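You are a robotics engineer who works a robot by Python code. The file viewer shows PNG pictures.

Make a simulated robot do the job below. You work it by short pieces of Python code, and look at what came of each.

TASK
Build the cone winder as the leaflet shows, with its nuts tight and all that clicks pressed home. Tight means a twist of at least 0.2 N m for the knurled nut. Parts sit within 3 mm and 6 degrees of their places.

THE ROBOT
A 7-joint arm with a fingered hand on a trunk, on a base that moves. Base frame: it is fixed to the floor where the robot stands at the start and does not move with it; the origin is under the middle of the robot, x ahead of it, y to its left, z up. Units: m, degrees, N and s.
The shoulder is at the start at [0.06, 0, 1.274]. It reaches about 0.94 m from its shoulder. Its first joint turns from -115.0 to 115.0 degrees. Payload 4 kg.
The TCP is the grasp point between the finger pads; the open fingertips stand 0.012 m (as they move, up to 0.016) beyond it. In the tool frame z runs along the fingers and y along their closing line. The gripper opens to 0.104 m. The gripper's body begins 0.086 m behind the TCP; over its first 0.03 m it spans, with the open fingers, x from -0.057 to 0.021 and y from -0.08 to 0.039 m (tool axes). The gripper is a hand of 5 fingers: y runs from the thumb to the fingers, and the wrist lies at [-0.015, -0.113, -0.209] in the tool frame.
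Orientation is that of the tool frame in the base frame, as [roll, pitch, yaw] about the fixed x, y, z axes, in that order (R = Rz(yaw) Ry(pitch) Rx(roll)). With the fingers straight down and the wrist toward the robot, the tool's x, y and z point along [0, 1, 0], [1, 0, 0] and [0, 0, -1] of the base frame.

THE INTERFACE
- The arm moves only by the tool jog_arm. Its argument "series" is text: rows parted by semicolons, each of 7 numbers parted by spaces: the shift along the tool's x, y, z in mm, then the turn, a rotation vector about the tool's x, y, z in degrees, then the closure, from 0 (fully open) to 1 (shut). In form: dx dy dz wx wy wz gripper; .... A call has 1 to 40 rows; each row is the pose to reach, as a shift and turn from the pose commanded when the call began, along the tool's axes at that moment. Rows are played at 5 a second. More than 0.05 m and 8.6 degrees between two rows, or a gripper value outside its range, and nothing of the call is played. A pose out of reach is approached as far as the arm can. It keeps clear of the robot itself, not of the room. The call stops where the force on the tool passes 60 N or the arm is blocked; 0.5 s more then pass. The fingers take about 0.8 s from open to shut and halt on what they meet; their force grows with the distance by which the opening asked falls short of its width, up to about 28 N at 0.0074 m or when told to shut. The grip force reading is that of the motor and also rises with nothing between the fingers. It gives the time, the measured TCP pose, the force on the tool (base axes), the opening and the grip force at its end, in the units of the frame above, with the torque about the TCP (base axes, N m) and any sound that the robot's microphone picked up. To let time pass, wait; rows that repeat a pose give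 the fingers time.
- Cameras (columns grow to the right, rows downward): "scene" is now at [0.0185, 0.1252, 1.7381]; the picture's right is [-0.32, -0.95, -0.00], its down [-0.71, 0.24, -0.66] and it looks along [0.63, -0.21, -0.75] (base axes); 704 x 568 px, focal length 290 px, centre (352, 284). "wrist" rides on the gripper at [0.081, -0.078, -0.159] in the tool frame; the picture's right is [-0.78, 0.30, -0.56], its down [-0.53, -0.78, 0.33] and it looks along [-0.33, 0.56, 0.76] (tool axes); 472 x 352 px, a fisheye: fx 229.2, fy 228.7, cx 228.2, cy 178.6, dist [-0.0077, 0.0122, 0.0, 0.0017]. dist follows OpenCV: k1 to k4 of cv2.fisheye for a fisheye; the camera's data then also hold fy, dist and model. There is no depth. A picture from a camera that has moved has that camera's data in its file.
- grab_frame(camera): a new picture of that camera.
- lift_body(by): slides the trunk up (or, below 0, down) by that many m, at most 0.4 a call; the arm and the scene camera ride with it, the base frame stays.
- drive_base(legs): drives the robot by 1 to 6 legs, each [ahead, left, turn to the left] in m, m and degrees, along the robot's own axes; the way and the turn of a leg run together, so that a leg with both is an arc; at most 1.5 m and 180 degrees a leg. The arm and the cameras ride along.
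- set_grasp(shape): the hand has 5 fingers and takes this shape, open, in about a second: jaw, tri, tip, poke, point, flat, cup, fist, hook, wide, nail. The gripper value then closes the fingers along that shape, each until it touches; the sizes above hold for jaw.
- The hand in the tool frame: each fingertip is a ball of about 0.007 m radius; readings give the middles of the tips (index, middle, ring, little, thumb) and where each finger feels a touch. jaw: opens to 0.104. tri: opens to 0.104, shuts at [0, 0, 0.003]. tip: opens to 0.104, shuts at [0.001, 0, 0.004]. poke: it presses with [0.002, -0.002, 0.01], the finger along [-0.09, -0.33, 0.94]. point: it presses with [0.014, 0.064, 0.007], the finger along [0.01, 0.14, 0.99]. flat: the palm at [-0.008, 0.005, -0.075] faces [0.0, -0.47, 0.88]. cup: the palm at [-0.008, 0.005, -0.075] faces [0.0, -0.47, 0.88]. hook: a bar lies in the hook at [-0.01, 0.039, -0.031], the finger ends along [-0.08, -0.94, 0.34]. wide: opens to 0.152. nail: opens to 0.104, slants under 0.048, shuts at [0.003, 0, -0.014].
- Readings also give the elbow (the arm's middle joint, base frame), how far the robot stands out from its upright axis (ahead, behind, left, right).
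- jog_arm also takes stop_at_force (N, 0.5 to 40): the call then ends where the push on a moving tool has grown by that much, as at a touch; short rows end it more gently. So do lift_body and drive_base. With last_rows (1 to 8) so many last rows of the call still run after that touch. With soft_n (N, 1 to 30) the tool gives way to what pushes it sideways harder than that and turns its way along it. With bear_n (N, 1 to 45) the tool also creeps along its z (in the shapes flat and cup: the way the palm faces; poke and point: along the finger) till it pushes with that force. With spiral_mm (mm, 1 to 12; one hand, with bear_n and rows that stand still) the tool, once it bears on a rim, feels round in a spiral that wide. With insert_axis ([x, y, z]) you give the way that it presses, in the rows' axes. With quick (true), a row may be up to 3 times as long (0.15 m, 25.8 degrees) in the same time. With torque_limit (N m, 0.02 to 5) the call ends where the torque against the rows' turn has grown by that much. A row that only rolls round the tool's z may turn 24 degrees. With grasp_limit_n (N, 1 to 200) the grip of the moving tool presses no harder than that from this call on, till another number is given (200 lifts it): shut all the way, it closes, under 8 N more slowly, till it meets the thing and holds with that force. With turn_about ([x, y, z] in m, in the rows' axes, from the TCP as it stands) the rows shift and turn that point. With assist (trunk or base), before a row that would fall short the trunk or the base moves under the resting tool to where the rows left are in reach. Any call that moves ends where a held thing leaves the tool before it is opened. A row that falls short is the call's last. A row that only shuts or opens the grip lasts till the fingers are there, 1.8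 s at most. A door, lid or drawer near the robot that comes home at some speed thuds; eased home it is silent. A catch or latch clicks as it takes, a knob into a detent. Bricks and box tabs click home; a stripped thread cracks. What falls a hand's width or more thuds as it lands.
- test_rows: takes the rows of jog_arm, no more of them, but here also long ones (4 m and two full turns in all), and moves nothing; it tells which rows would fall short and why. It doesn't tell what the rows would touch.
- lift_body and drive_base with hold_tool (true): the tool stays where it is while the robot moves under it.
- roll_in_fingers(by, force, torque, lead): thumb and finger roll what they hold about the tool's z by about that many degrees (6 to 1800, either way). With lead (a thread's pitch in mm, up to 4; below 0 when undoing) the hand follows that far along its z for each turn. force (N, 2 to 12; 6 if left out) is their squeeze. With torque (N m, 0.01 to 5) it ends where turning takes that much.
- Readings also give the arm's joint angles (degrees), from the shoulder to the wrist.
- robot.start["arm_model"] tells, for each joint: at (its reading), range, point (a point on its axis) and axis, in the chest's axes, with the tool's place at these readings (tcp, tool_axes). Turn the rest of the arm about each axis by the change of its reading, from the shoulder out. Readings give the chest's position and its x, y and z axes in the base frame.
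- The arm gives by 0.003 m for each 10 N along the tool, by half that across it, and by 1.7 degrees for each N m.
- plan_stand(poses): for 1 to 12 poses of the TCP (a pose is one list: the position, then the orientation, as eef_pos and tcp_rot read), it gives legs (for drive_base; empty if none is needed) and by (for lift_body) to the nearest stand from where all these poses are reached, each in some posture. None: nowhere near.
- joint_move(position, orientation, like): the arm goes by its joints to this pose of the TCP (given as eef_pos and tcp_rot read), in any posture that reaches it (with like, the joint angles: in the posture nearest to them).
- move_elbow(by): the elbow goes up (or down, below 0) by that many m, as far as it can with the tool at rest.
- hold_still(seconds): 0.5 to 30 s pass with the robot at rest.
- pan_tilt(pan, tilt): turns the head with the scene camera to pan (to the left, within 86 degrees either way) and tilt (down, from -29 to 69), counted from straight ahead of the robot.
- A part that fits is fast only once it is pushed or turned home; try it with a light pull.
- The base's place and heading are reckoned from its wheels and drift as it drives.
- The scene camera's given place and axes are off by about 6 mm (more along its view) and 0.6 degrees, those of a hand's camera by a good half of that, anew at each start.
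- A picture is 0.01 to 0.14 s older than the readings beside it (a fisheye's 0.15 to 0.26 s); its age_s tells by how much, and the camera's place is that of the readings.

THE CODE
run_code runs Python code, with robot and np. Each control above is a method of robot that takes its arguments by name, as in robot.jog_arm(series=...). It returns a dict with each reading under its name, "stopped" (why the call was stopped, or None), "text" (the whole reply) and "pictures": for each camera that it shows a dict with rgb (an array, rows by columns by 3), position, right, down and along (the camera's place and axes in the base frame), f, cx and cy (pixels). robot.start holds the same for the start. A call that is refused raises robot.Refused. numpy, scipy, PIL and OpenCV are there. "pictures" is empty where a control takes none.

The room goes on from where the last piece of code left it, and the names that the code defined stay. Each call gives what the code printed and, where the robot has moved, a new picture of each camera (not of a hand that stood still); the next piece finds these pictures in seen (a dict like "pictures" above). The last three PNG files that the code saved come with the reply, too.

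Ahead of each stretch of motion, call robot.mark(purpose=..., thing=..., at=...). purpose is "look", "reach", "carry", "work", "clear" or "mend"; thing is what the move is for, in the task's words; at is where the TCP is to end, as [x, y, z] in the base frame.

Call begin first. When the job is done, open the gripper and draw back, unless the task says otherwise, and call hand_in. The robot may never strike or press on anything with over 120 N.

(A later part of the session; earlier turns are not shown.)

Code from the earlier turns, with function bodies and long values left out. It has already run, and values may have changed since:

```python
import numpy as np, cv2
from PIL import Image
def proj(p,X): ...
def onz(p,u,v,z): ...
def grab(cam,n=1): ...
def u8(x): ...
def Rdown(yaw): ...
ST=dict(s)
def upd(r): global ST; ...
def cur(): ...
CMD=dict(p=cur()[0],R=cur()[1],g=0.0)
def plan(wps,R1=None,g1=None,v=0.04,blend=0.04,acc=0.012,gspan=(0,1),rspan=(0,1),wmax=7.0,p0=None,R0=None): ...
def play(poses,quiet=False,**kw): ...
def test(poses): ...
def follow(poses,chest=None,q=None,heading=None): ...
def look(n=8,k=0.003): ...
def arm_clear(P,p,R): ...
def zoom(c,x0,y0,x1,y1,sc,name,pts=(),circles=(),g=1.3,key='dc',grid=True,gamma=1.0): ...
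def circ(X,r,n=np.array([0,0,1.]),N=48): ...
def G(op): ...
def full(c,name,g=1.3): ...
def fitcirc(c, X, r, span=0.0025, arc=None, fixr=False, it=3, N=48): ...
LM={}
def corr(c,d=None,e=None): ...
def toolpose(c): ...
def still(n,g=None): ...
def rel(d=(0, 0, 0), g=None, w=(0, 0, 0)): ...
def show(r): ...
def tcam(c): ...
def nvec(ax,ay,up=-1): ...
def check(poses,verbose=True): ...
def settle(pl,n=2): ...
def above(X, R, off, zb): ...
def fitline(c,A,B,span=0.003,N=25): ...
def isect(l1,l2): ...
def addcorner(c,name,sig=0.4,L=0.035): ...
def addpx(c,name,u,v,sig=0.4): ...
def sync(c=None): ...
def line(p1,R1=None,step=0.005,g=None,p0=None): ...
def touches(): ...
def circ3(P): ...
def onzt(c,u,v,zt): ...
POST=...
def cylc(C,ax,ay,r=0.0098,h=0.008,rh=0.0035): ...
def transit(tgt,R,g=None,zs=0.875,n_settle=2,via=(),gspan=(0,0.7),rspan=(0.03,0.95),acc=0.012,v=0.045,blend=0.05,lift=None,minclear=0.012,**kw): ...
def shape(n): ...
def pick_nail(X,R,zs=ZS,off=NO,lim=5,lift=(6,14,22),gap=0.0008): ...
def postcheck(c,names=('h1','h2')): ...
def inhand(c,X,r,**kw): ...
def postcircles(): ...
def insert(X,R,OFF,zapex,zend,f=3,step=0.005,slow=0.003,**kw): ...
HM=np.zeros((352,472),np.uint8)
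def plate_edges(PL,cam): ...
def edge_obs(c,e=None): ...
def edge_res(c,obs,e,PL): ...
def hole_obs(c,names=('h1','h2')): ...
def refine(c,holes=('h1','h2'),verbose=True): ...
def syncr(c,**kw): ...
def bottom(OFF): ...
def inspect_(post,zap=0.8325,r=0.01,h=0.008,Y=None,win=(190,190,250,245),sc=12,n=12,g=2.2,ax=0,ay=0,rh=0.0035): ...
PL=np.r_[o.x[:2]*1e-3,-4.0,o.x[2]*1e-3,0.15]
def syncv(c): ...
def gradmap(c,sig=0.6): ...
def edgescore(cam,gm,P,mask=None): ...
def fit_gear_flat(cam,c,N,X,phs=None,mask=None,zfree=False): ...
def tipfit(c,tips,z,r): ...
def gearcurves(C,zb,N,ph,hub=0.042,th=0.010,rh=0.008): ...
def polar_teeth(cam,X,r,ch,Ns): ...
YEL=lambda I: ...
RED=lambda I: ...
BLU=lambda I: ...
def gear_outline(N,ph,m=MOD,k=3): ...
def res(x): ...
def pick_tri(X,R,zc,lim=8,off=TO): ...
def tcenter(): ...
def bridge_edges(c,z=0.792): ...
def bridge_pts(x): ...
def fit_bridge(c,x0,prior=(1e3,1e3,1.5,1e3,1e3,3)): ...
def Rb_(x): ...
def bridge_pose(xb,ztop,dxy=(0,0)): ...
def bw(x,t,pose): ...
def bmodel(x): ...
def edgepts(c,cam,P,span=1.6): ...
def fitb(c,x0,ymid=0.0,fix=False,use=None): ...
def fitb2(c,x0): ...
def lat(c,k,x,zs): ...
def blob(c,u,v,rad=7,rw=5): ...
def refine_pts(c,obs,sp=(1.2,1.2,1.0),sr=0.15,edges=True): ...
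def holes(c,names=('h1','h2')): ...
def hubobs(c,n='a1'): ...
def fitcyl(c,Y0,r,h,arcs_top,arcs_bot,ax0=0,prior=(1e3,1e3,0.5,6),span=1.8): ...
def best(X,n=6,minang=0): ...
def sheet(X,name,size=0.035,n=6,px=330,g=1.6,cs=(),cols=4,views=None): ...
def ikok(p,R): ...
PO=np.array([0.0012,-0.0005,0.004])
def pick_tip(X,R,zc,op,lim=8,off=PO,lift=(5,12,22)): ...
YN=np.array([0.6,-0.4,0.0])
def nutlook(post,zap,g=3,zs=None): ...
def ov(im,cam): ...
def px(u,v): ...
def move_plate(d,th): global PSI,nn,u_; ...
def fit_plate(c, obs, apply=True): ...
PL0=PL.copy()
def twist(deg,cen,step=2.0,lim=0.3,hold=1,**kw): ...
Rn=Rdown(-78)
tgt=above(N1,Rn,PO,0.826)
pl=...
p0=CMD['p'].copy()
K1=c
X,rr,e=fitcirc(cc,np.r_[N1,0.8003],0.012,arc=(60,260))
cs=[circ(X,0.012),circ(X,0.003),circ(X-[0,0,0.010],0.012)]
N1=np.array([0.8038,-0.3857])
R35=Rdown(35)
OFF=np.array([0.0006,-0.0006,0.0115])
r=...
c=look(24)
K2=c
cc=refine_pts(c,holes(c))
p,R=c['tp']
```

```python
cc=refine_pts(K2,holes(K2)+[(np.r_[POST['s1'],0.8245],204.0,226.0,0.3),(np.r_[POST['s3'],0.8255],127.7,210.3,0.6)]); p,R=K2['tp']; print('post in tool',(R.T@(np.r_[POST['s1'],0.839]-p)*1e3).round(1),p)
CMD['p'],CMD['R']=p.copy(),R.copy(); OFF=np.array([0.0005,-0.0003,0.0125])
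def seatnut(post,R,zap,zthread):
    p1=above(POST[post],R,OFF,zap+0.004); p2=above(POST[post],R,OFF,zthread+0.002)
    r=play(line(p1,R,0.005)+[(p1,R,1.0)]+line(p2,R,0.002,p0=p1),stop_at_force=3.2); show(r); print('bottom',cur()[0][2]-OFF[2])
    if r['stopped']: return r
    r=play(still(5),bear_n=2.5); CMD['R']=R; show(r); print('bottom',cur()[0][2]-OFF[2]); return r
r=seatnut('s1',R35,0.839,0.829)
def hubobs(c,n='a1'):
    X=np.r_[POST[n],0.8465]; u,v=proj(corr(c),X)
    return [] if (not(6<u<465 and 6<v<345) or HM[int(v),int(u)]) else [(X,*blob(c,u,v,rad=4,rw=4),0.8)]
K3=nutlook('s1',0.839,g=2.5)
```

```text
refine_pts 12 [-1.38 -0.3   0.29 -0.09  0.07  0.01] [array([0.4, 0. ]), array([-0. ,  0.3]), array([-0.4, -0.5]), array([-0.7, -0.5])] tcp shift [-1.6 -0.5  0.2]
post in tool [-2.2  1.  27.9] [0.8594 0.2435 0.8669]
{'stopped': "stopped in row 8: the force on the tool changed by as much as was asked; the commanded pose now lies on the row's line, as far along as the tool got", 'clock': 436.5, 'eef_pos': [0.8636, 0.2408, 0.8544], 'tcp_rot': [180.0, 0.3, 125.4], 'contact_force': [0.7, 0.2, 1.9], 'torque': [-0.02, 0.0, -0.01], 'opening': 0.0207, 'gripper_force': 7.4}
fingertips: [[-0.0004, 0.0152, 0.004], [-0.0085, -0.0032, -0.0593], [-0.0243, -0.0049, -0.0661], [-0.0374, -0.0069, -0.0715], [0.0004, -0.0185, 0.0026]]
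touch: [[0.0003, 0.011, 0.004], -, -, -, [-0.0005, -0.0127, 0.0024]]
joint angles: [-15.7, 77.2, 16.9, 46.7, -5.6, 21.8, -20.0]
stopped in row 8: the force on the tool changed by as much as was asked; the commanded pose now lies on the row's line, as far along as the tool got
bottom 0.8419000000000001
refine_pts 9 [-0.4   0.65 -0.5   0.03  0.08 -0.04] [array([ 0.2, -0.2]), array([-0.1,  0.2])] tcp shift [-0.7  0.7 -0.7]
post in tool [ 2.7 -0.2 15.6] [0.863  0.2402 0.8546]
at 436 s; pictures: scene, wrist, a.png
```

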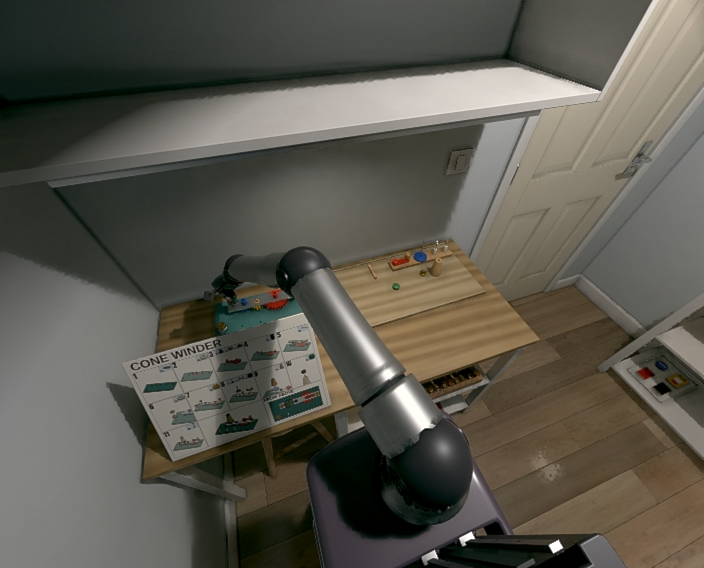

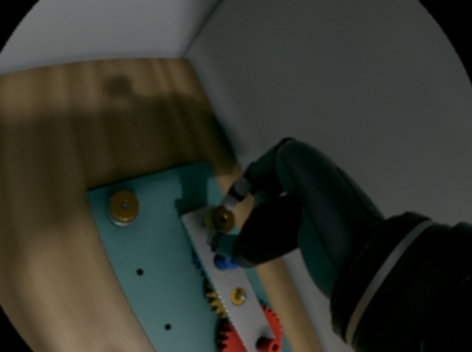

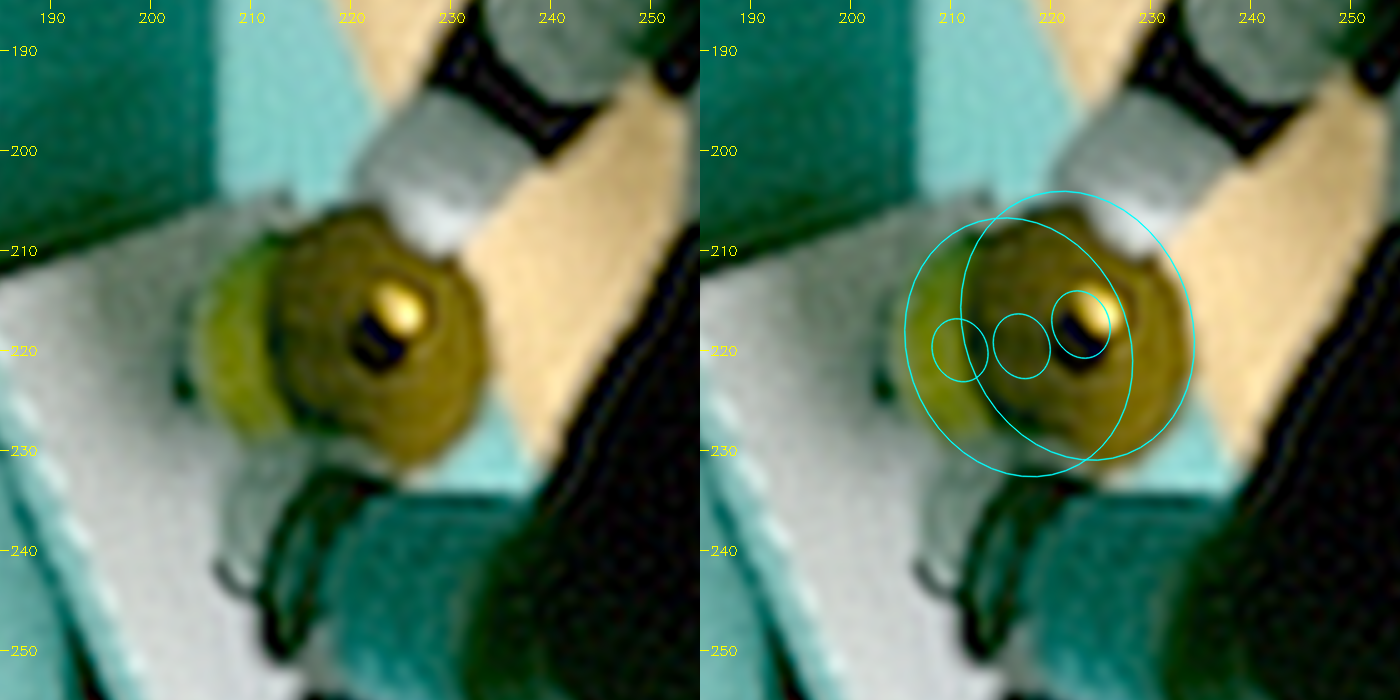

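```python
sync(K3); CMD['R']=R35
r=play([rel((1.0,0,-0.3)),rel((2.0,0,0)),rel((2.0,0,0)),rel((2.0,0,0)),rel((2.0,0,0))],bear_n=2.5); show(r); CMD['R']=R35; print('bottom',cur()[0][2]-OFF[2])
K4=nutlook('s1',0.839,g=2.5)
```

```text
{'stopped': None, 'clock': 437.9, 'eef_pos': [0.8636, 0.2429, 0.853], 'tcp_rot': [179.7, 0.0, 125.4], 'contact_force': [0.2, -0.2, -0.5], 'torque': [0.0, -0.02, -0.02], 'opening': 0.0177, 'gripper_force': 7.6}
mean force: [0.05, -0.12, 0.21]
fingertips: [[0.0009, 0.0159, 0.0039], [-0.0085, -0.0032, -0.0593], [-0.0243, -0.0049, -0.0661], [-0.0374, -0.0069, -0.0715], [0.0001, -0.0181, 0.0024]]
touch: [[0.0015, 0.0119, 0.0037], -, -, -, [-0.0002, -0.0131, 0.0033]]
joint angles: [-15.6, 77.3, 17.2, 46.9, -5.6, 21.4, -20.1]
bottom 0.8405
refine_pts 10 [-0.34 -0.7   0.13 -0.11  0.06 -0.01] [array([ 0.2, -0.2]), array([-0.1,  0.4])] tcp shift [-0.5 -1.   0.1]
post in tool [ 1.1 -0.3 14.1] [0.8621 0.2415 0.8531]
at 438 s; pictures: scene, wrist, a.png
```

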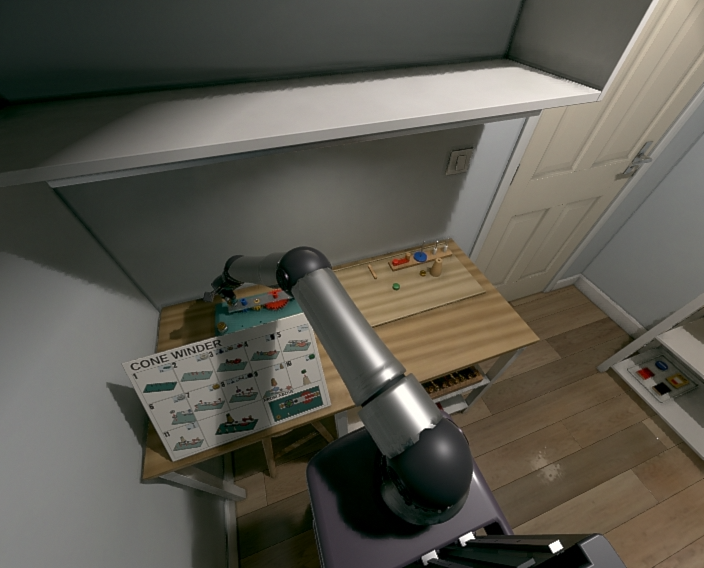

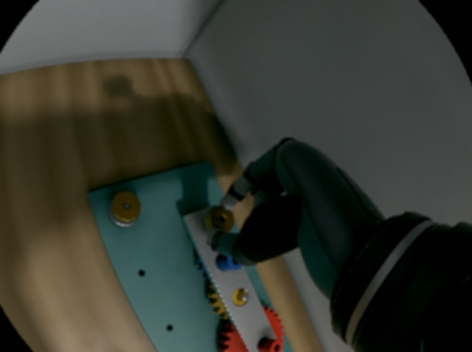

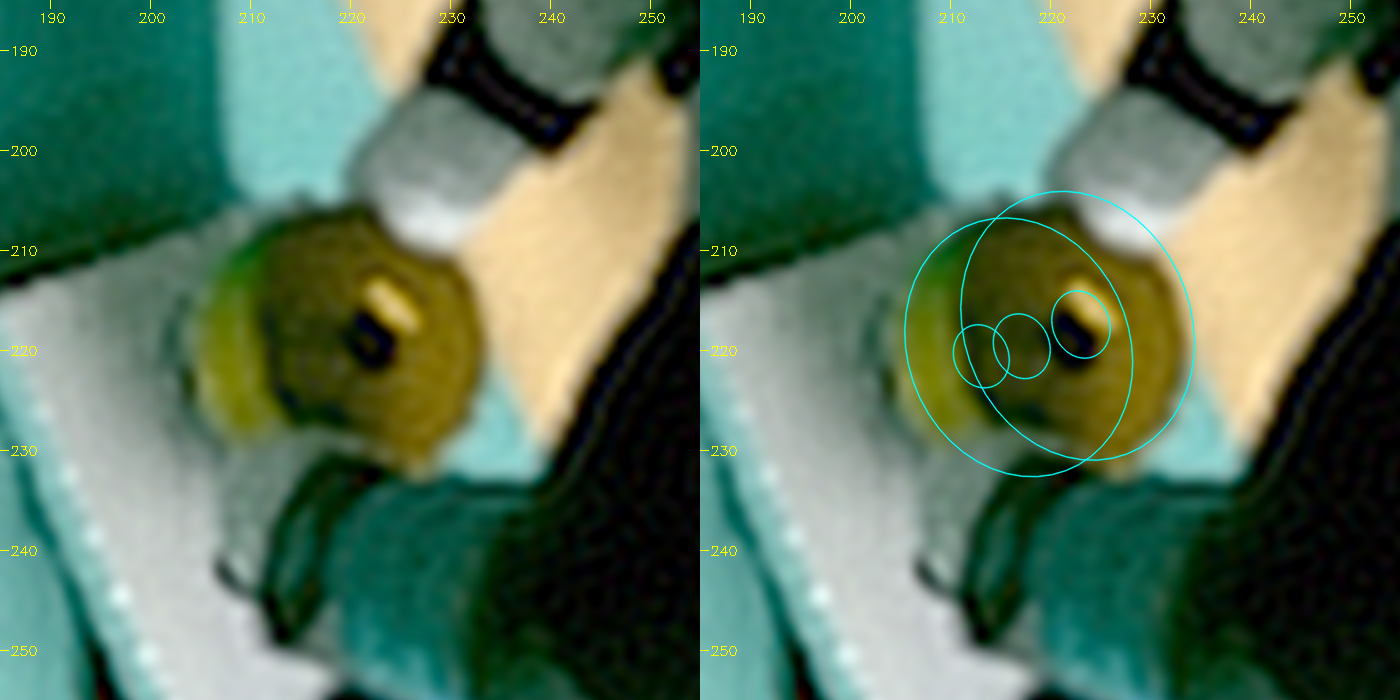

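```python
p2=CMD['p']+R35@np.array([0.0003,0,0])-[0,0,0.010]
r=play(settle(line(p2,R35,0.002),1),stop_at_force=3.2); show(r); print('bottom',cur()[0][2]-OFF[2])
K5=nutlook('s1',0.839,g=2.5)
```

```text
{'stopped': None, 'clock': 439.4, 'eef_pos': [0.8632, 0.244, 0.845], 'tcp_rot': [179.7, -0.1, 125.4], 'contact_force': [-0.8, 0.6, 1.7], 'torque': [-0.03, 0.0, -0.02], 'opening': 0.0176, 'gripper_force': 7.6}
fingertips: [[0.0009, 0.0159, 0.0039], [-0.0085, -0.0032, -0.0593], [-0.0243, -0.0049, -0.0661], [-0.0374, -0.0069, -0.0715], [0.0001, -0.0181, 0.0024]]
touch: [[0.0011, 0.0108, 0.0043], -, -, -, [0.0009, -0.0126, 0.0029]]
joint angles: [-15.7, 78.4, 17.3, 46.3, -5.6, 21.0, -20.4]
bottom 0.8325
refine_pts 7 [ 0.26 -0.85  0.25 -0.03  0.01 -0.09] [array([ 0.1, -0.2]), array([-0. ,  0.2])] tcp shift [ 0.2 -1.1  0.2]
post in tool [ 0.8 -0.3  6.7] [0.862  0.2418 0.8457]
at 439 s; pictures: scene, wrist, a.png
```

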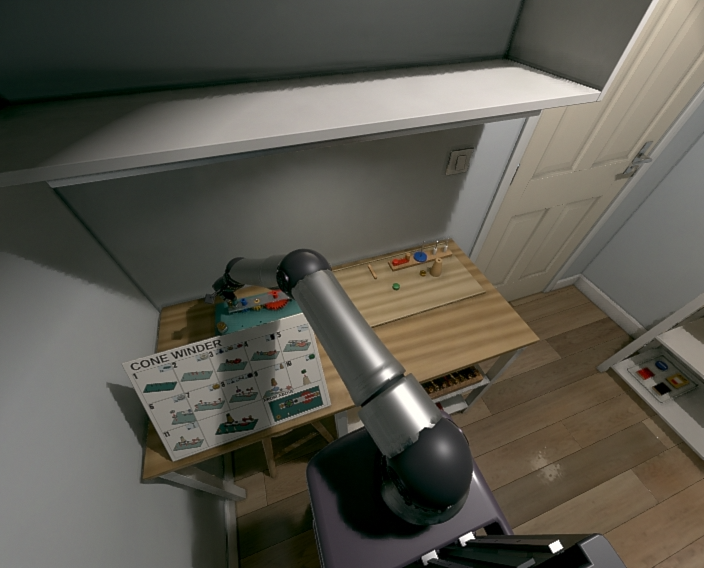

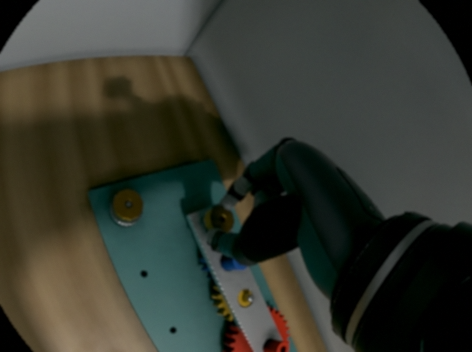

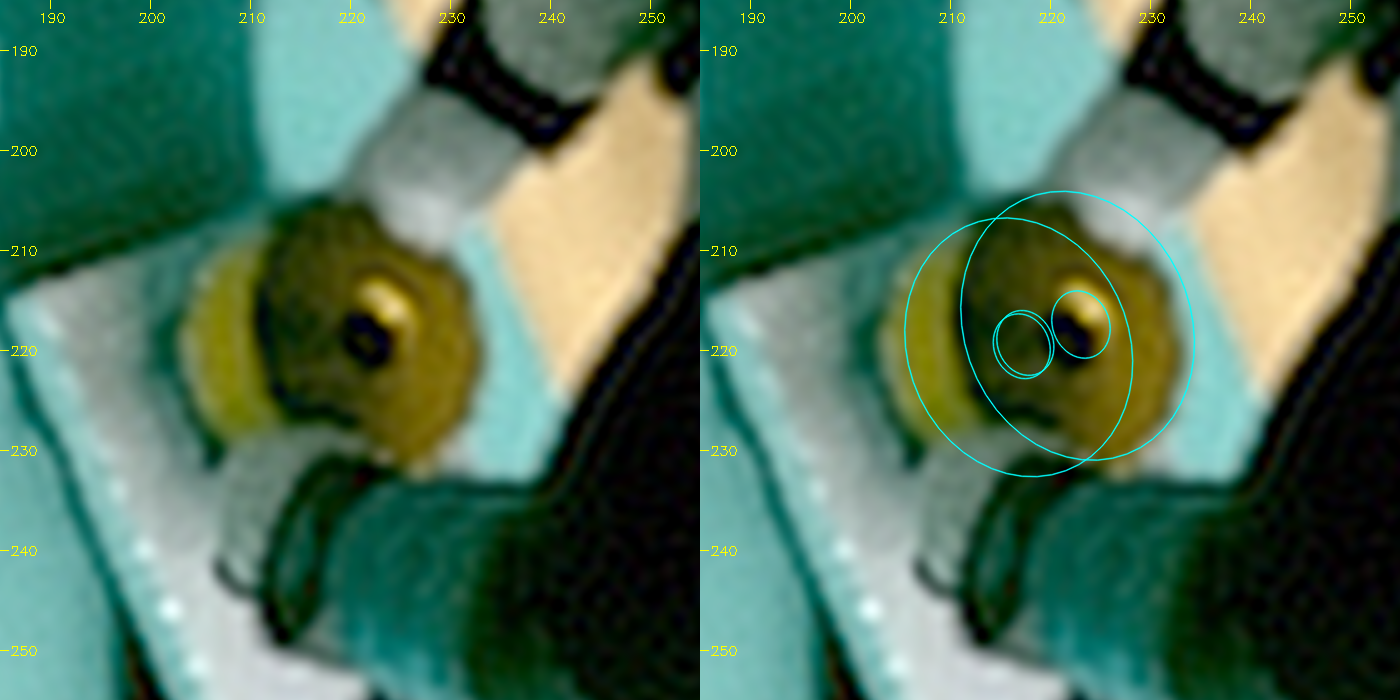

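```python
robot.mark(purpose='work',thing='knurled nut',at=[0.862,0.242,0.838])
r=play([rel((0.4,0,0),G(0.03)),rel((0.4,0,1.5),G(0.03)),rel((0.4,0,2.5),G(0.03)),rel((0.4,0,2.5),G(0.03))]); show(r)
K6=nutlook('s1',0.839,g=2.5)
```

```text
{'stopped': None, 'clock': 441.1, 'eef_pos': [0.8634, 0.244, 0.8401], 'tcp_rot': [179.7, -0.1, 125.4], 'contact_force': [0.0, 0.5, 0.1], 'torque': [-0.04, -0.03, -0.02], 'opening': 0.0292, 'gripper_force': 0.1}
fingertips: [[-0.0001, 0.0232, 0.0036], [-0.0089, -0.0042, -0.0483], [-0.0256, -0.007, -0.0561], [-0.0371, -0.0078, -0.0625], [0.0, -0.0228, 0.0031]]
joint angles: [-15.7, 78.9, 17.3, 45.9, -5.6, 20.9, -20.4]
refine_pts 6 [-1.64 -0.65  0.83 -0.06  0.04 -0.09] [array([ 0.1, -0.2]), array([-0.2,  0.4])] tcp shift [-1.8 -1.   0.8]
post in tool [ 0.  -0.6  1.9] [0.8618 0.2426 0.8409]
at 441 s; pictures: scene, wrist, a.png
```

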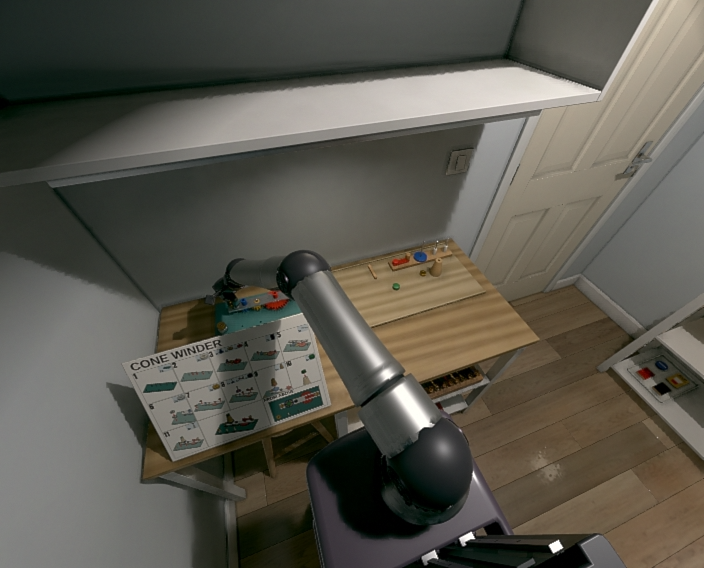

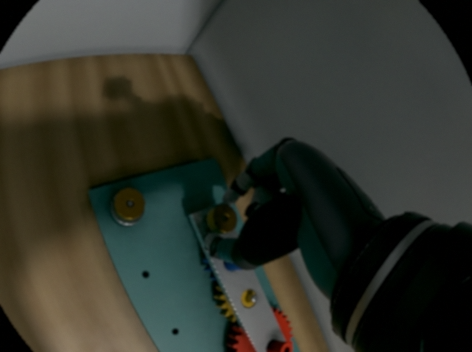

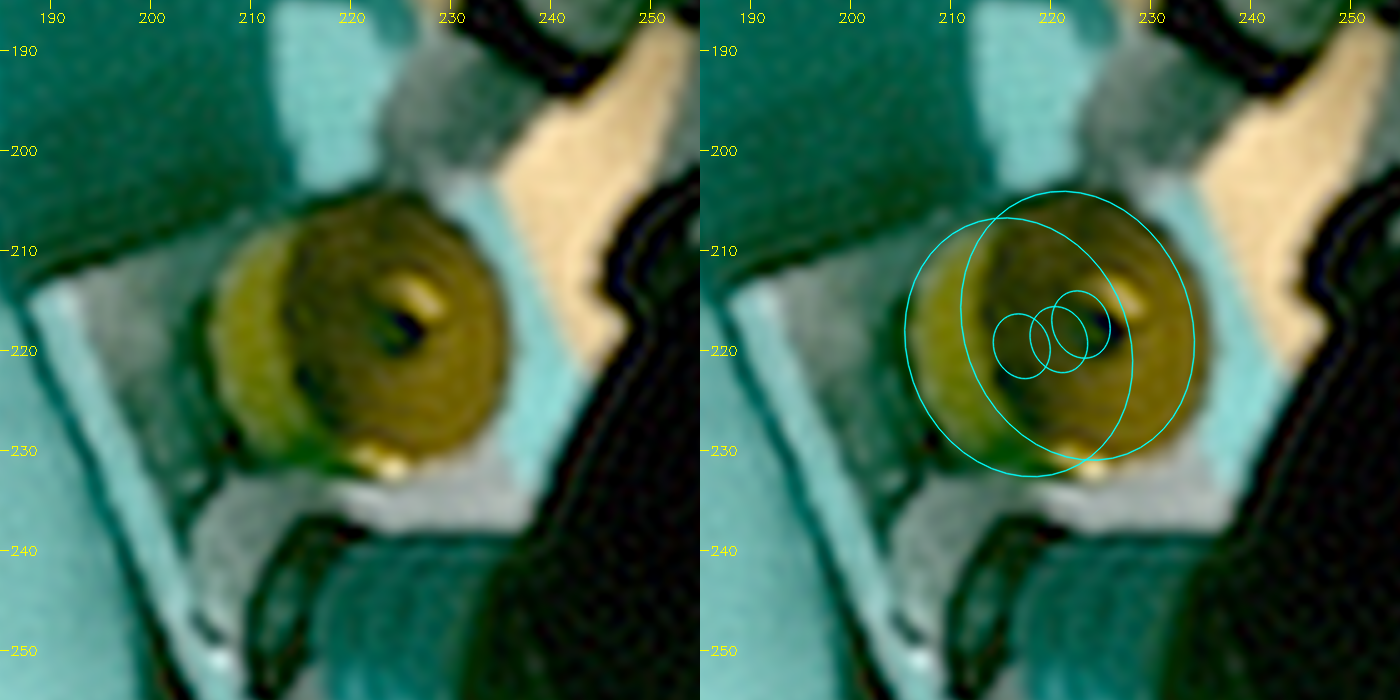

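```python
r=play([rel((-0.2,0,-1.0))],grasp_limit_n=25,quiet=True)
def roll(by=1800,force=7,lead=1.25,**kw):
    r=upd(robot.roll_in_fingers(by=by,force=force,lead=lead,**kw)); print(r['text']); CMD['p'],CMD['R']=cur(); CMD['g']=G(r['opening']); return r
r=roll()
K7=nutlook('s1',0.839,g=2.5)
```

```text
clock: 541.8
eef_pos: [0.863, 0.2471, 0.8359]
tcp_rot: [180.0, 0.1, 143.2]
contact_force: [0.7, 0.9, 0.1]
mean force: [-0.77, -0.19, 1.39]
torque: [0.0, -0.03, 0.03]
opening: 0.0335
gripper_force: 0.1
shape: tip
fingertips: [[-0.0001, 0.0232, 0.0036], [-0.0079, -0.0044, -0.047], [-0.0247, -0.0065, -0.0548], [-0.0371, -0.008, -0.0614], [0.0003, -0.0255, 0.0035]]
joint angles: [-11.0, 85.4, 30.9, 36.2, -5.9, 32.9, -46.0]
elbow: [0.5213, 0.0042, 1.1992]
trunk travel left (down, up): [-0.753, 0.237]
robot x, y, heading: [0.1187, -0.038, -3.5]
stands out: [0.79, 0.276, 0.377, 0.276]
chest position: [0.1207, -0.0379, 1.1742]
chest axes: [[0.9981, -0.0608, -0.0024], [0.0608, 0.9981, -0.0014], [0.0025, 0.0012, 1.0]]
head pan, tilt: [-18.8, 48.4]
fingers rolled: 1267.0
strokes: 29
stopped: it turns too hard, or the strokes slip, at about 0.37 N m
code116:8: RuntimeWarning: invalid value encountered in scalar divide
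  m=d<=rw; w=np.clip(1-I[m]/(co[0]+co[1]*(xx[m]-u)+co[2]*(yy[m]-v))-0.1,0,None); u,v=(w@xx[m])/w.sum(),(w@yy[m])/w.sum()
Traceback (most recent call last):
  File "code151", line 5, in <module>
    K7=nutlook('s1',0.839,g=2.5)
  File "code132", line 6, in nutlook
    c=look(20); cc=refine_pts(c,holes(c)+hubobs(c)); p,R=c['tp']; print('post in tool',(R.T@(np.r_[POST[post],zap]-p)*1e3).round(1),p)
                   ~~~~~~~~~~^^^^^^^^^^^^^^^^^^^^^^
  File "code116", line 14, in refine_pts
    o=least_squares(res,np.zeros(6),loss='soft_l1'); e=o.x; c['e']=e; cc=corr(c,None,e)
ValueError: Residuals are not finite in the initial point.
at 542 s; pictures: scene, wrist
```

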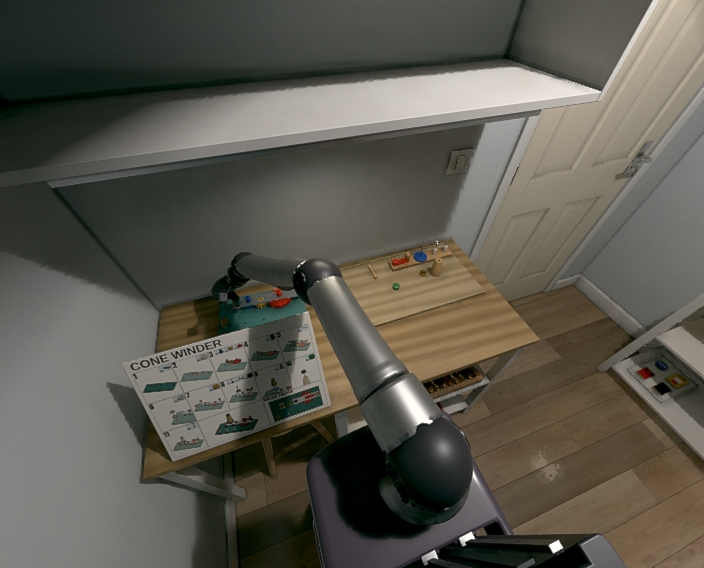

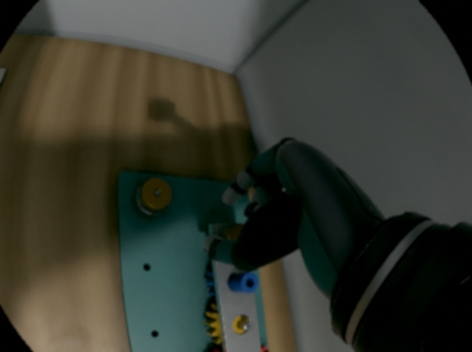

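```python
K7=look(24); sv_=K7
Image.fromarray(zoom(corr(K7),100,140,300,352,5,None,g=2.3,gamma=0.75,circles=[circ(np.r_[POST['s1'],0.837],0.012),circ(LM['h1'],0.003),circ(LM['h2'],0.003)])).save('a.png')
S2=grab('scene',8); Image.fromarray(u8(S2['avg'][250:500,90:400])).resize((1240,1000),Image.LANCZOS).save('b.png')
ob=[(LM['h1'],*blob(K7,147,267,rad=3),0.25),(LM['h2'],*blob(K7,155,334,rad=3),0.25),(np.r_[POST['a1'],0.8465],*blob(K7,250,283,rad=3,rw=4),0.8)]
x=fit_plate(K7,ob,apply=False)
```

```text
plate [  6.23 -12.9   -2.29  -0.8 ] [array([ 0. , -0.1]), array([-0.1,  0.2]), array([ 0.8, -1.8])]
at 542 s; pictures: a.png, b.png
```

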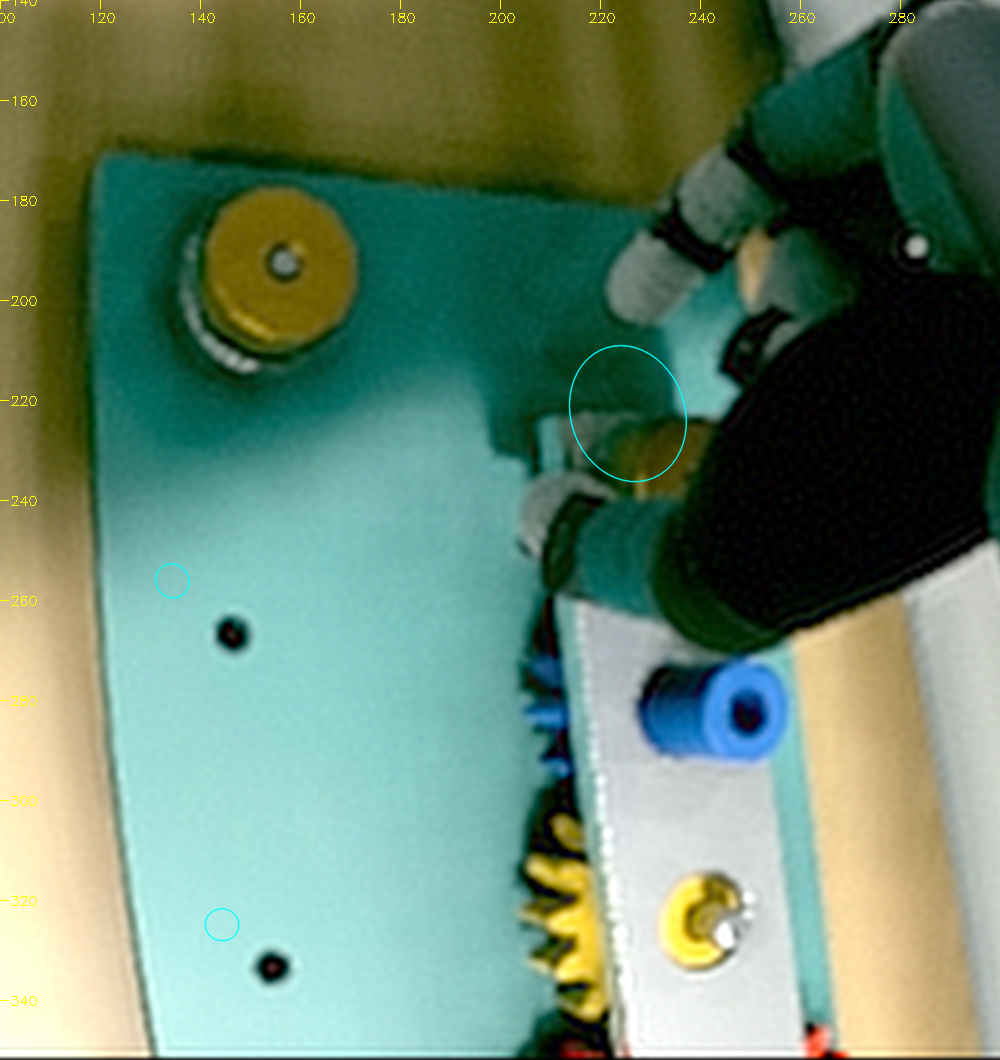

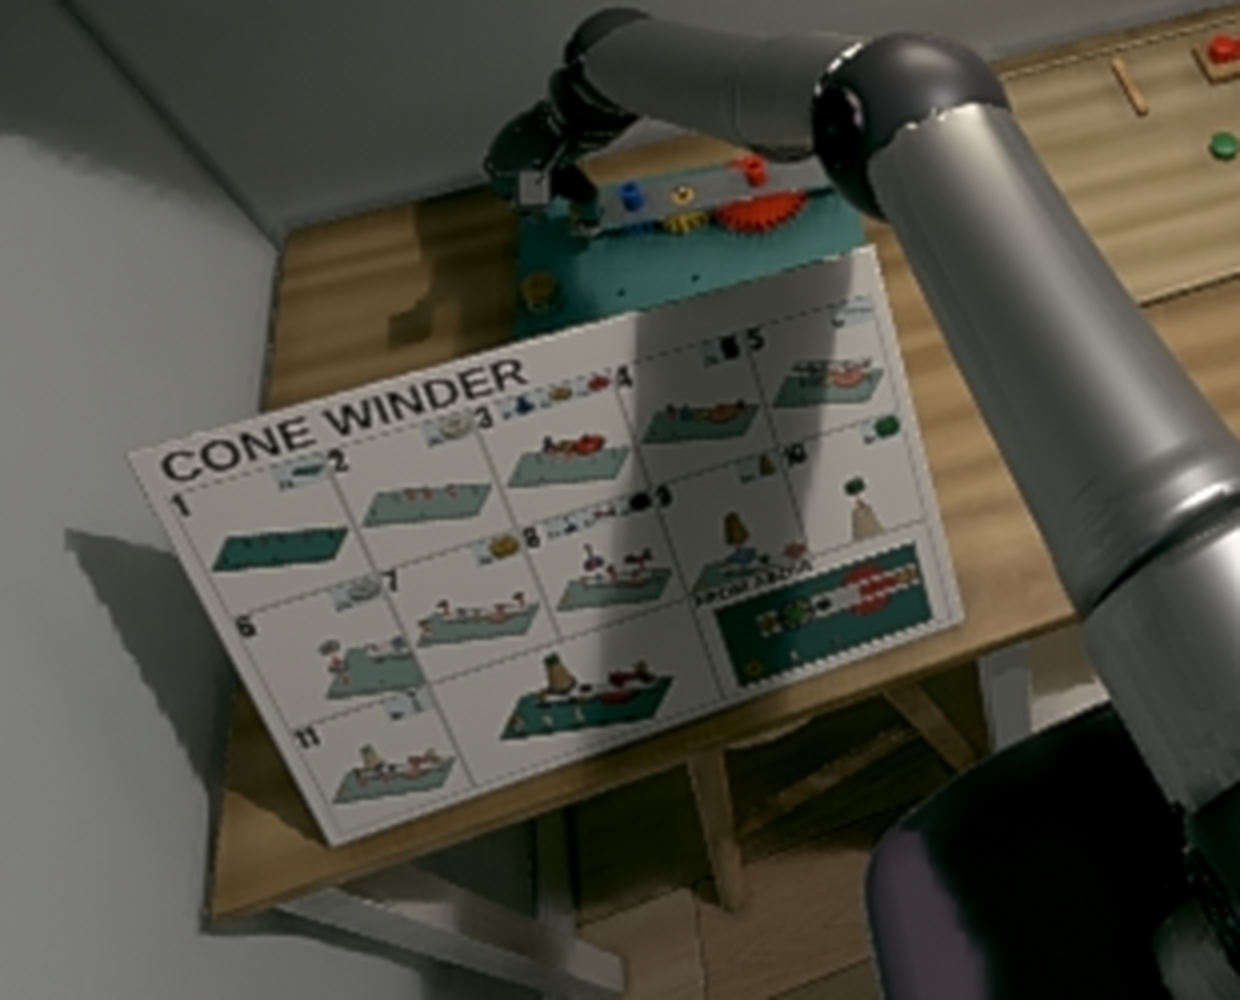

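```python
ob.append((np.r_[POST['s3'],0.8255],156.8,192.3,0.4))
fit_plate(K7,ob); print(POST,PL,PL0)
R25=Rdown(25); sync(K7); p0=CMD['p'].copy()
hov=above(POST['s1'],R25,PO,0.853)
robot.mark(purpose='mend',thing='knurled nut',at=[float(v) for v in above(POST['s1'],R25,PO,0.833)])
pl=plan([p0+[0,0,0.021],hov],R25,G(0.037),blend=0.008,acc=0.004,v=0.01,rspan=(0.3,1)); print(check(pl))
r=play(settle(pl,2)); show(r)
c=look(24); K8=c; cc=corr(c)
X,rr,e=fitcirc(cc,np.r_[POST['s1'],0.837],0.012,arc=(-100,60)); print(X,rr,e,toolpose(c)[0])
cs=[circ(np.r_[POST['s1'],0.837],0.012),circ(np.r_[POST['s1'],0.825],0.012),circ(np.r_[POST['s1'],0.837],0.003)]
Image.fromarray(np.hstack([zoom(cc,180,190,245,255,10,None,g=2.5,gamma=0.7),zoom(cc,180,190,245,255,10,None,g=2.5,gamma=0.7,circles=cs)])).save('a.png')
```

```text
plate [  6.14 -13.38  -2.74  -1.23] [array([0.4, 0. ]), array([-0.2,  0.1]), array([ 0.9, -1.1]), array([-0.2, -0.2])]
{'a1': array([0.8654, 0.1875]), 'a2': array([0.8602, 0.1464]), 'a3': array([0.8493, 0.0805]), 's1': array([0.8713, 0.2274]), 's2': array([0.8402, 0.0194]), 's3': array([0.8092, 0.2772])} [ 0.8387  0.1485 -8.2711  0.2996  0.1489] [ 0.8322  0.1562 -4.      0.2996  0.1489]
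rows 8 leaflet clear 0.061 ik err 0.0000 q [-20.  76.   7.  48.  -3.  20.  -7.]
(np.float64(0.060965762287521486), np.float64(2.7396065647932575e-05))
{'stopped': None, 'clock': 544.1, 'eef_pos': [0.8724, 0.2258, 0.8594], 'tcp_rot': [-179.8, 0.1, 115.1], 'contact_force': [0.4, -0.2, -0.5], 'torque': [0.04, -0.03, 0.0], 'opening': 0.0352, 'gripper_force': 0.1}
mean force: [-0.05, -0.28, -0.2]
fingertips: [[0.0003, 0.0251, 0.0039], [-0.0079, -0.0044, -0.047], [-0.0247, -0.0065, -0.0548], [-0.0371, -0.008, -0.0614], [0.0005, -0.026, 0.0031]]
joint angles: [-19.7, 75.4, 7.0, 48.1, -3.2, 20.1, -6.8]
[0.8711 0.2281 0.837 ] 0.012470120569765817 0.17269232259767642 [0.8717 0.2263 0.8574]
at 544 s; pictures: scene, wrist, a.png
```

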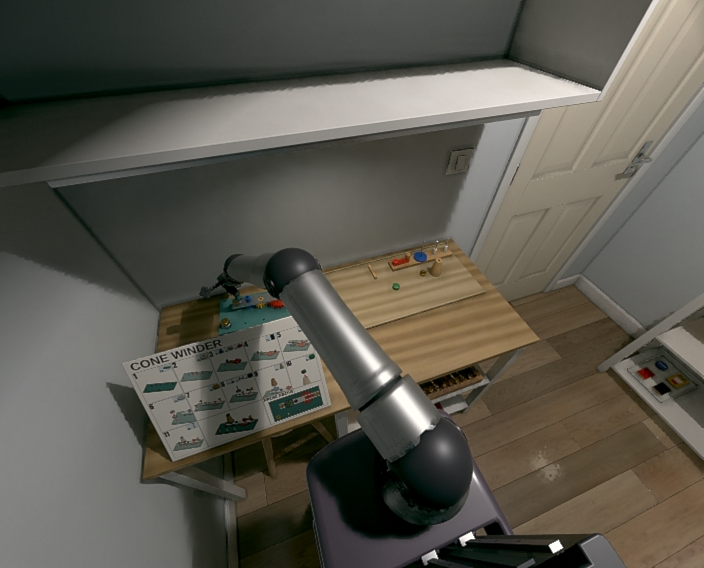

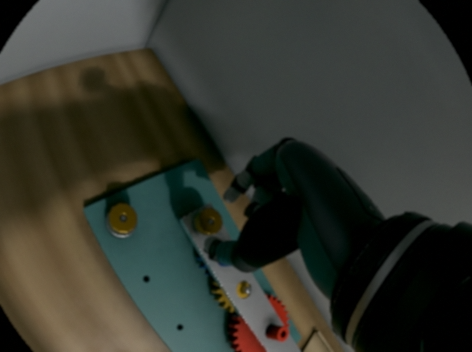

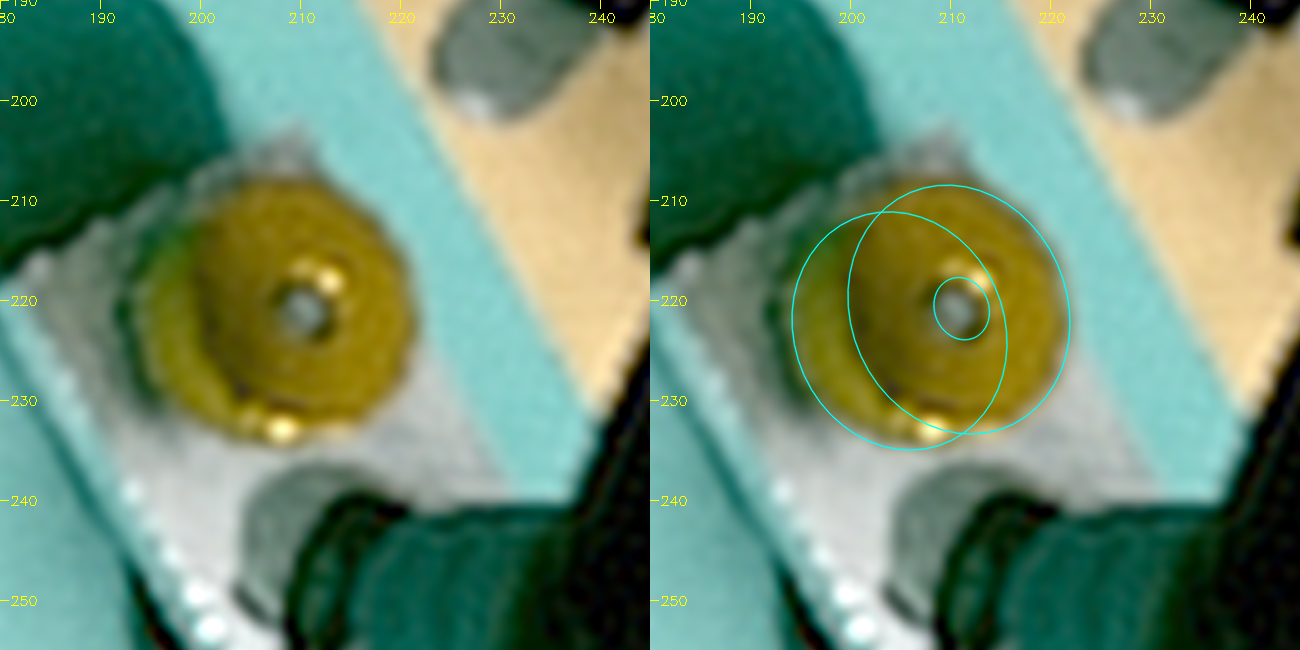

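```python
sync(K8); NS=np.array([0.8711,0.2279])
def gripnut(NS,R,zc,lim=25):
    tgt=above(NS,R,PO,zc)
    pl=plan([tgt+[0,0,0.012],tgt],R,G(0.036),acc=0.004,blend=0.006)
    r=play(pl+[pl[-1]],quiet=True); print(r['eef_pos'],r['contact_force'],r.get('touch'))
    r=play(still(4,1.0),grasp_limit_n=lim); show(r); return tcenter()
m=gripnut(NS,R25,0.8335)
assert m is not None and abs(m[0])<0.0025 and abs(m[1])<0.003
robot.mark(purpose='work',thing='knurled nut',at=[0.871,0.228,0.8375])
r=twist(24,m,step=1.5,lim=0.27)
K9=nutlook('s1',0.839,g=2.5)
```

```text
[0.8736, 0.2267, 0.8372] [0.8, -0.1, -0.8] None
{'stopped': None, 'clock': 547.1, 'eef_pos': [0.8742, 0.2238, 0.8384], 'tcp_rot': [-180.0, 0.4, 114.6], 'contact_force': [0.4, -5.1, 0.7], 'torque': [0.05, -0.13, -0.11], 'opening': 0.0203, 'gripper_force': 25.4}
mean force: [0.09, -2.06, 0.57]
fingertips: [[0.0002, 0.0175, 0.0036], [-0.0081, -0.0042, -0.0555], [-0.025, -0.0073, -0.0623], [-0.036, -0.0071, -0.0689], [0.001, -0.0169, 0.0013]]
touch: [[0.0029, 0.02, 0.012], -, -, -, [0.0026, -0.0133, 0.0034]]
joint angles: [-20.0, 78.1, 6.3, 46.4, -3.3, 18.8, -6.3]
touch mid [2.8 3.4 7.7]
Traceback (most recent call last):
  File "code154", line 8, in <module>
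    assert m is not None and abs(m[0])<0.0025 and abs(m[1])<0.003
           ^^^^^^^^^^^^^^^^^^^^^^^^^^^^^^^^^^^^^^^^^^^^^^^^^^^^^^
AssertionError
at 547 s; pictures: scene, wrist
```

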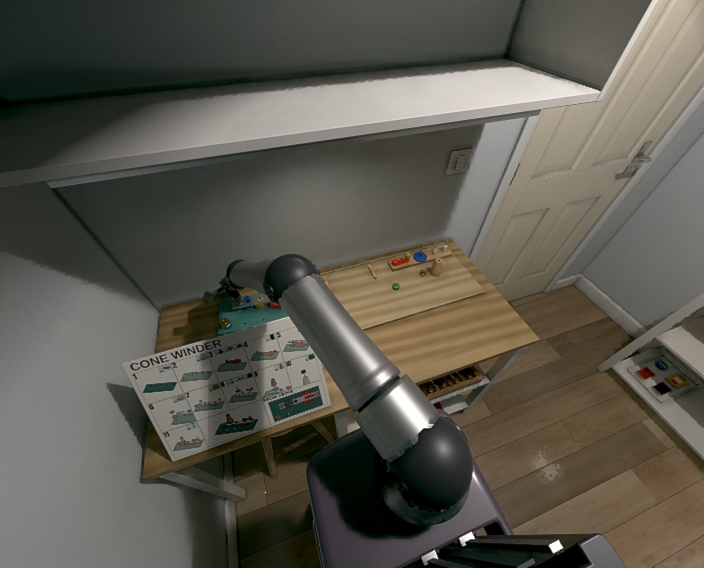

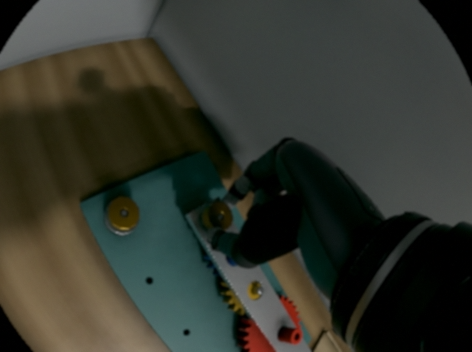

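```python
K9=nutlook('s1',0.839,g=2.5); print(ST['touch'])
```

```text
refine_pts 10 [-0.72 -0.91  0.13  0.01  0.05 -0.12] [array([ 0.1, -0.1]), array([-0.1,  0.3])] tcp shift [-0.9 -1.1  0. ]
post in tool [ 4.9 -1.  -1.4] [0.8742 0.2234 0.8377]
[[0.0029, 0.02, 0.012], None, None, None, [0.0026, -0.0133, 0.0034]]
at 547 s; pictures: a.png
```

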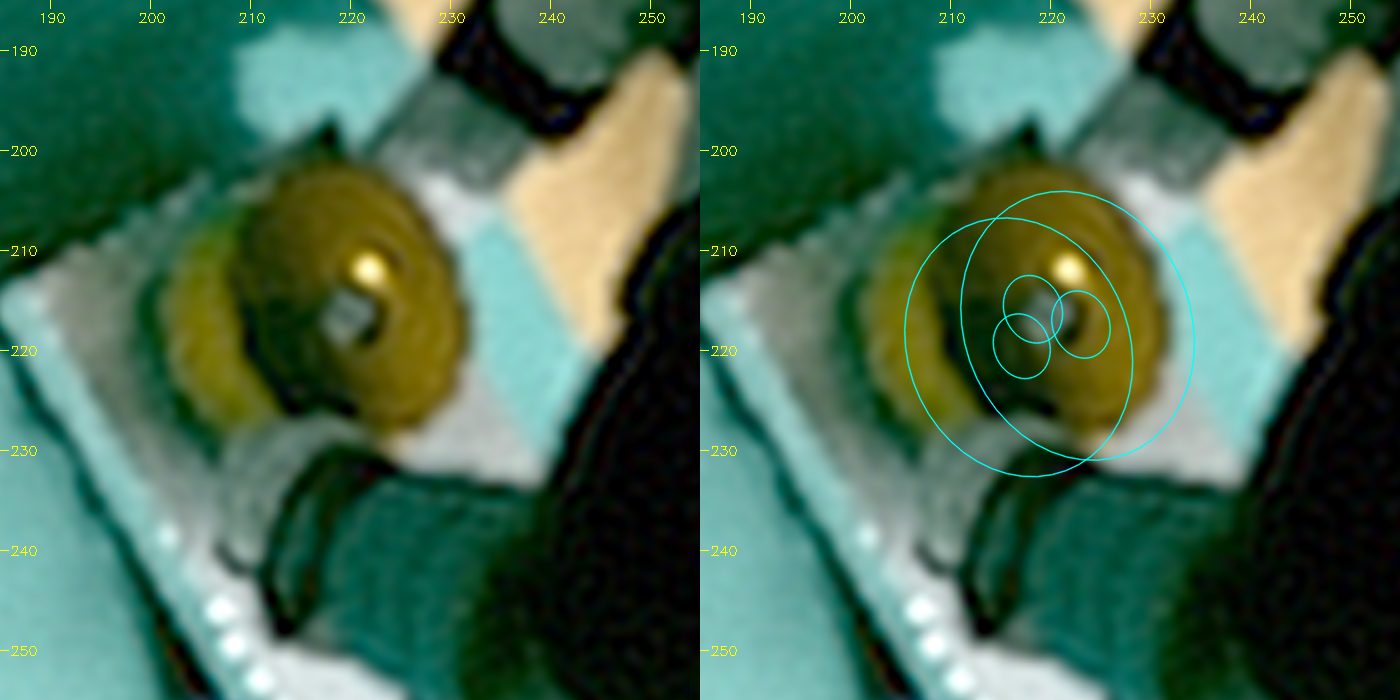

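```python
print(onz(tcam(K9),220.3,214.6,-0.0015)); sync(K9); CMD['R']=R25
r=play([rel((0,0,0),G(0.034)),rel((1.5,0,-2.6),G(0.034)),rel((2.6,0.2,-2.6),G(0.034)),rel((2.6,0.2,-2.6),G(0.034))],quiet=True); print(r['eef_pos'],r.get('touch'))
c=look(12); K10=c; Yn=onz(tcam(c),*blob(c,222,217,rad=4,rw=4),0.001); print(Yn)
Image.fromarray(zoom(tcam(c),185,185,255,255,10,None,g=2.5,gamma=0.7,circles=cylc([0.5,-0.5,1.0],0,0,r=0.0122,h=0.012,rh=0.003))).save('a.png')
```

```text
[ 0.0047 -0.0002 -0.0015]
[0.8728, 0.2288, 0.8409] None
[ 0.0015 -0.0021  0.001 ]
at 549 s; pictures: scene, wrist, a.png
```

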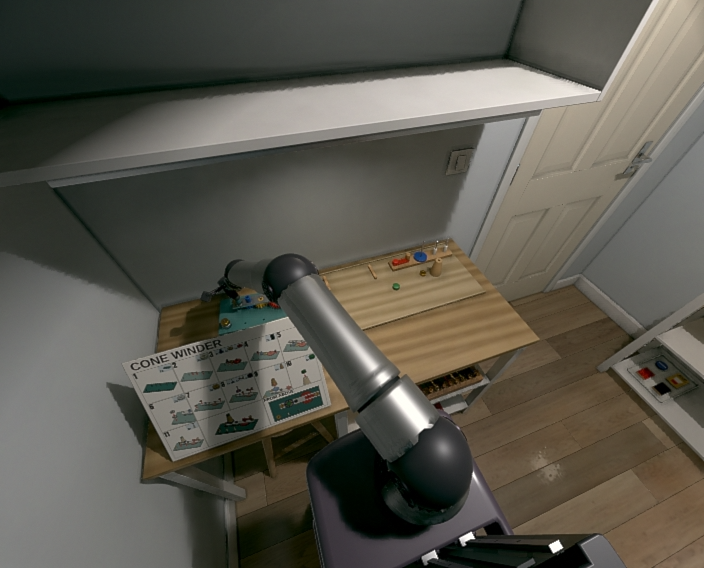

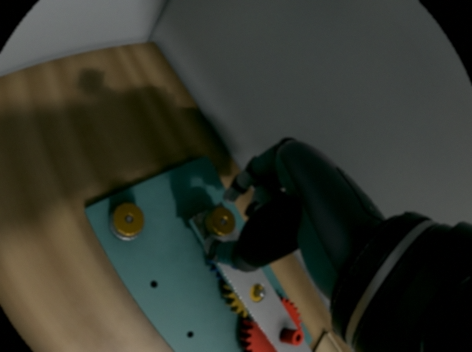

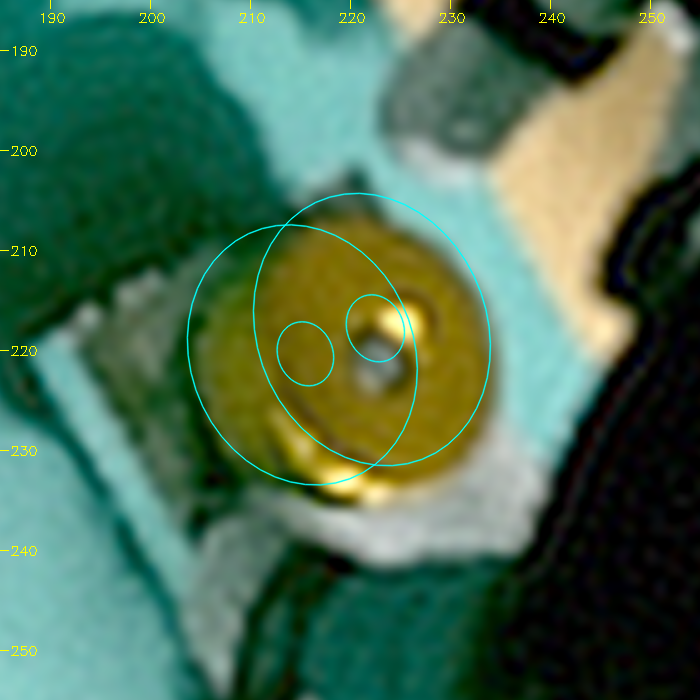

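```python
print(onz(tcam(K10),223.2,220.2,0.002))
r=play([rel((-1.3,-1.0,0.8))]*2+[rel((-1.3,-1.0,0.8),1.0)]*3,grasp_limit_n=25); show(r); m=tcenter()
K11=nutlook('s1',0.839,g=2.5)
```

```text
[-0.0014 -0.0017  0.002 ]
{'stopped': None, 'clock': 551.9, 'eef_pos': [0.8727, 0.228, 0.8393], 'tcp_rot': [179.9, -0.2, 114.8], 'contact_force': [-2.0, -0.3, -0.9], 'torque': [-0.05, 0.02, 0.07], 'opening': 0.0183, 'gripper_force': 19.1}
mean force: [-1.13, -0.34, 0.14]
fingertips: [[0.0016, 0.016, 0.0049], [-0.0087, -0.004, -0.0562], [-0.0253, -0.0058, -0.0648], [-0.0366, -0.0056, -0.0686], [-0.0009, -0.0178, 0.0031]]
touch: [[0.0002, 0.0124, 0.0041], -, -, -, [0.0005, -0.0132, 0.0029]]
joint angles: [-20.1, 77.7, 6.5, 46.9, -3.2, 18.5, -6.2]
touch mid [ 0.4 -0.4  3.5]
refine_pts 13 [-0.07 -0.02  0.55 -0.04 -0.02 -0.16] [array([-0. , -0.3]), array([-0. ,  0.2])] tcp shift [-0.1 -0.4  0.6]
post in tool [ 0.7 -0.6 -0.2] [0.8721 0.227  0.8388]
at 552 s; pictures: scene, wrist, a.png
```

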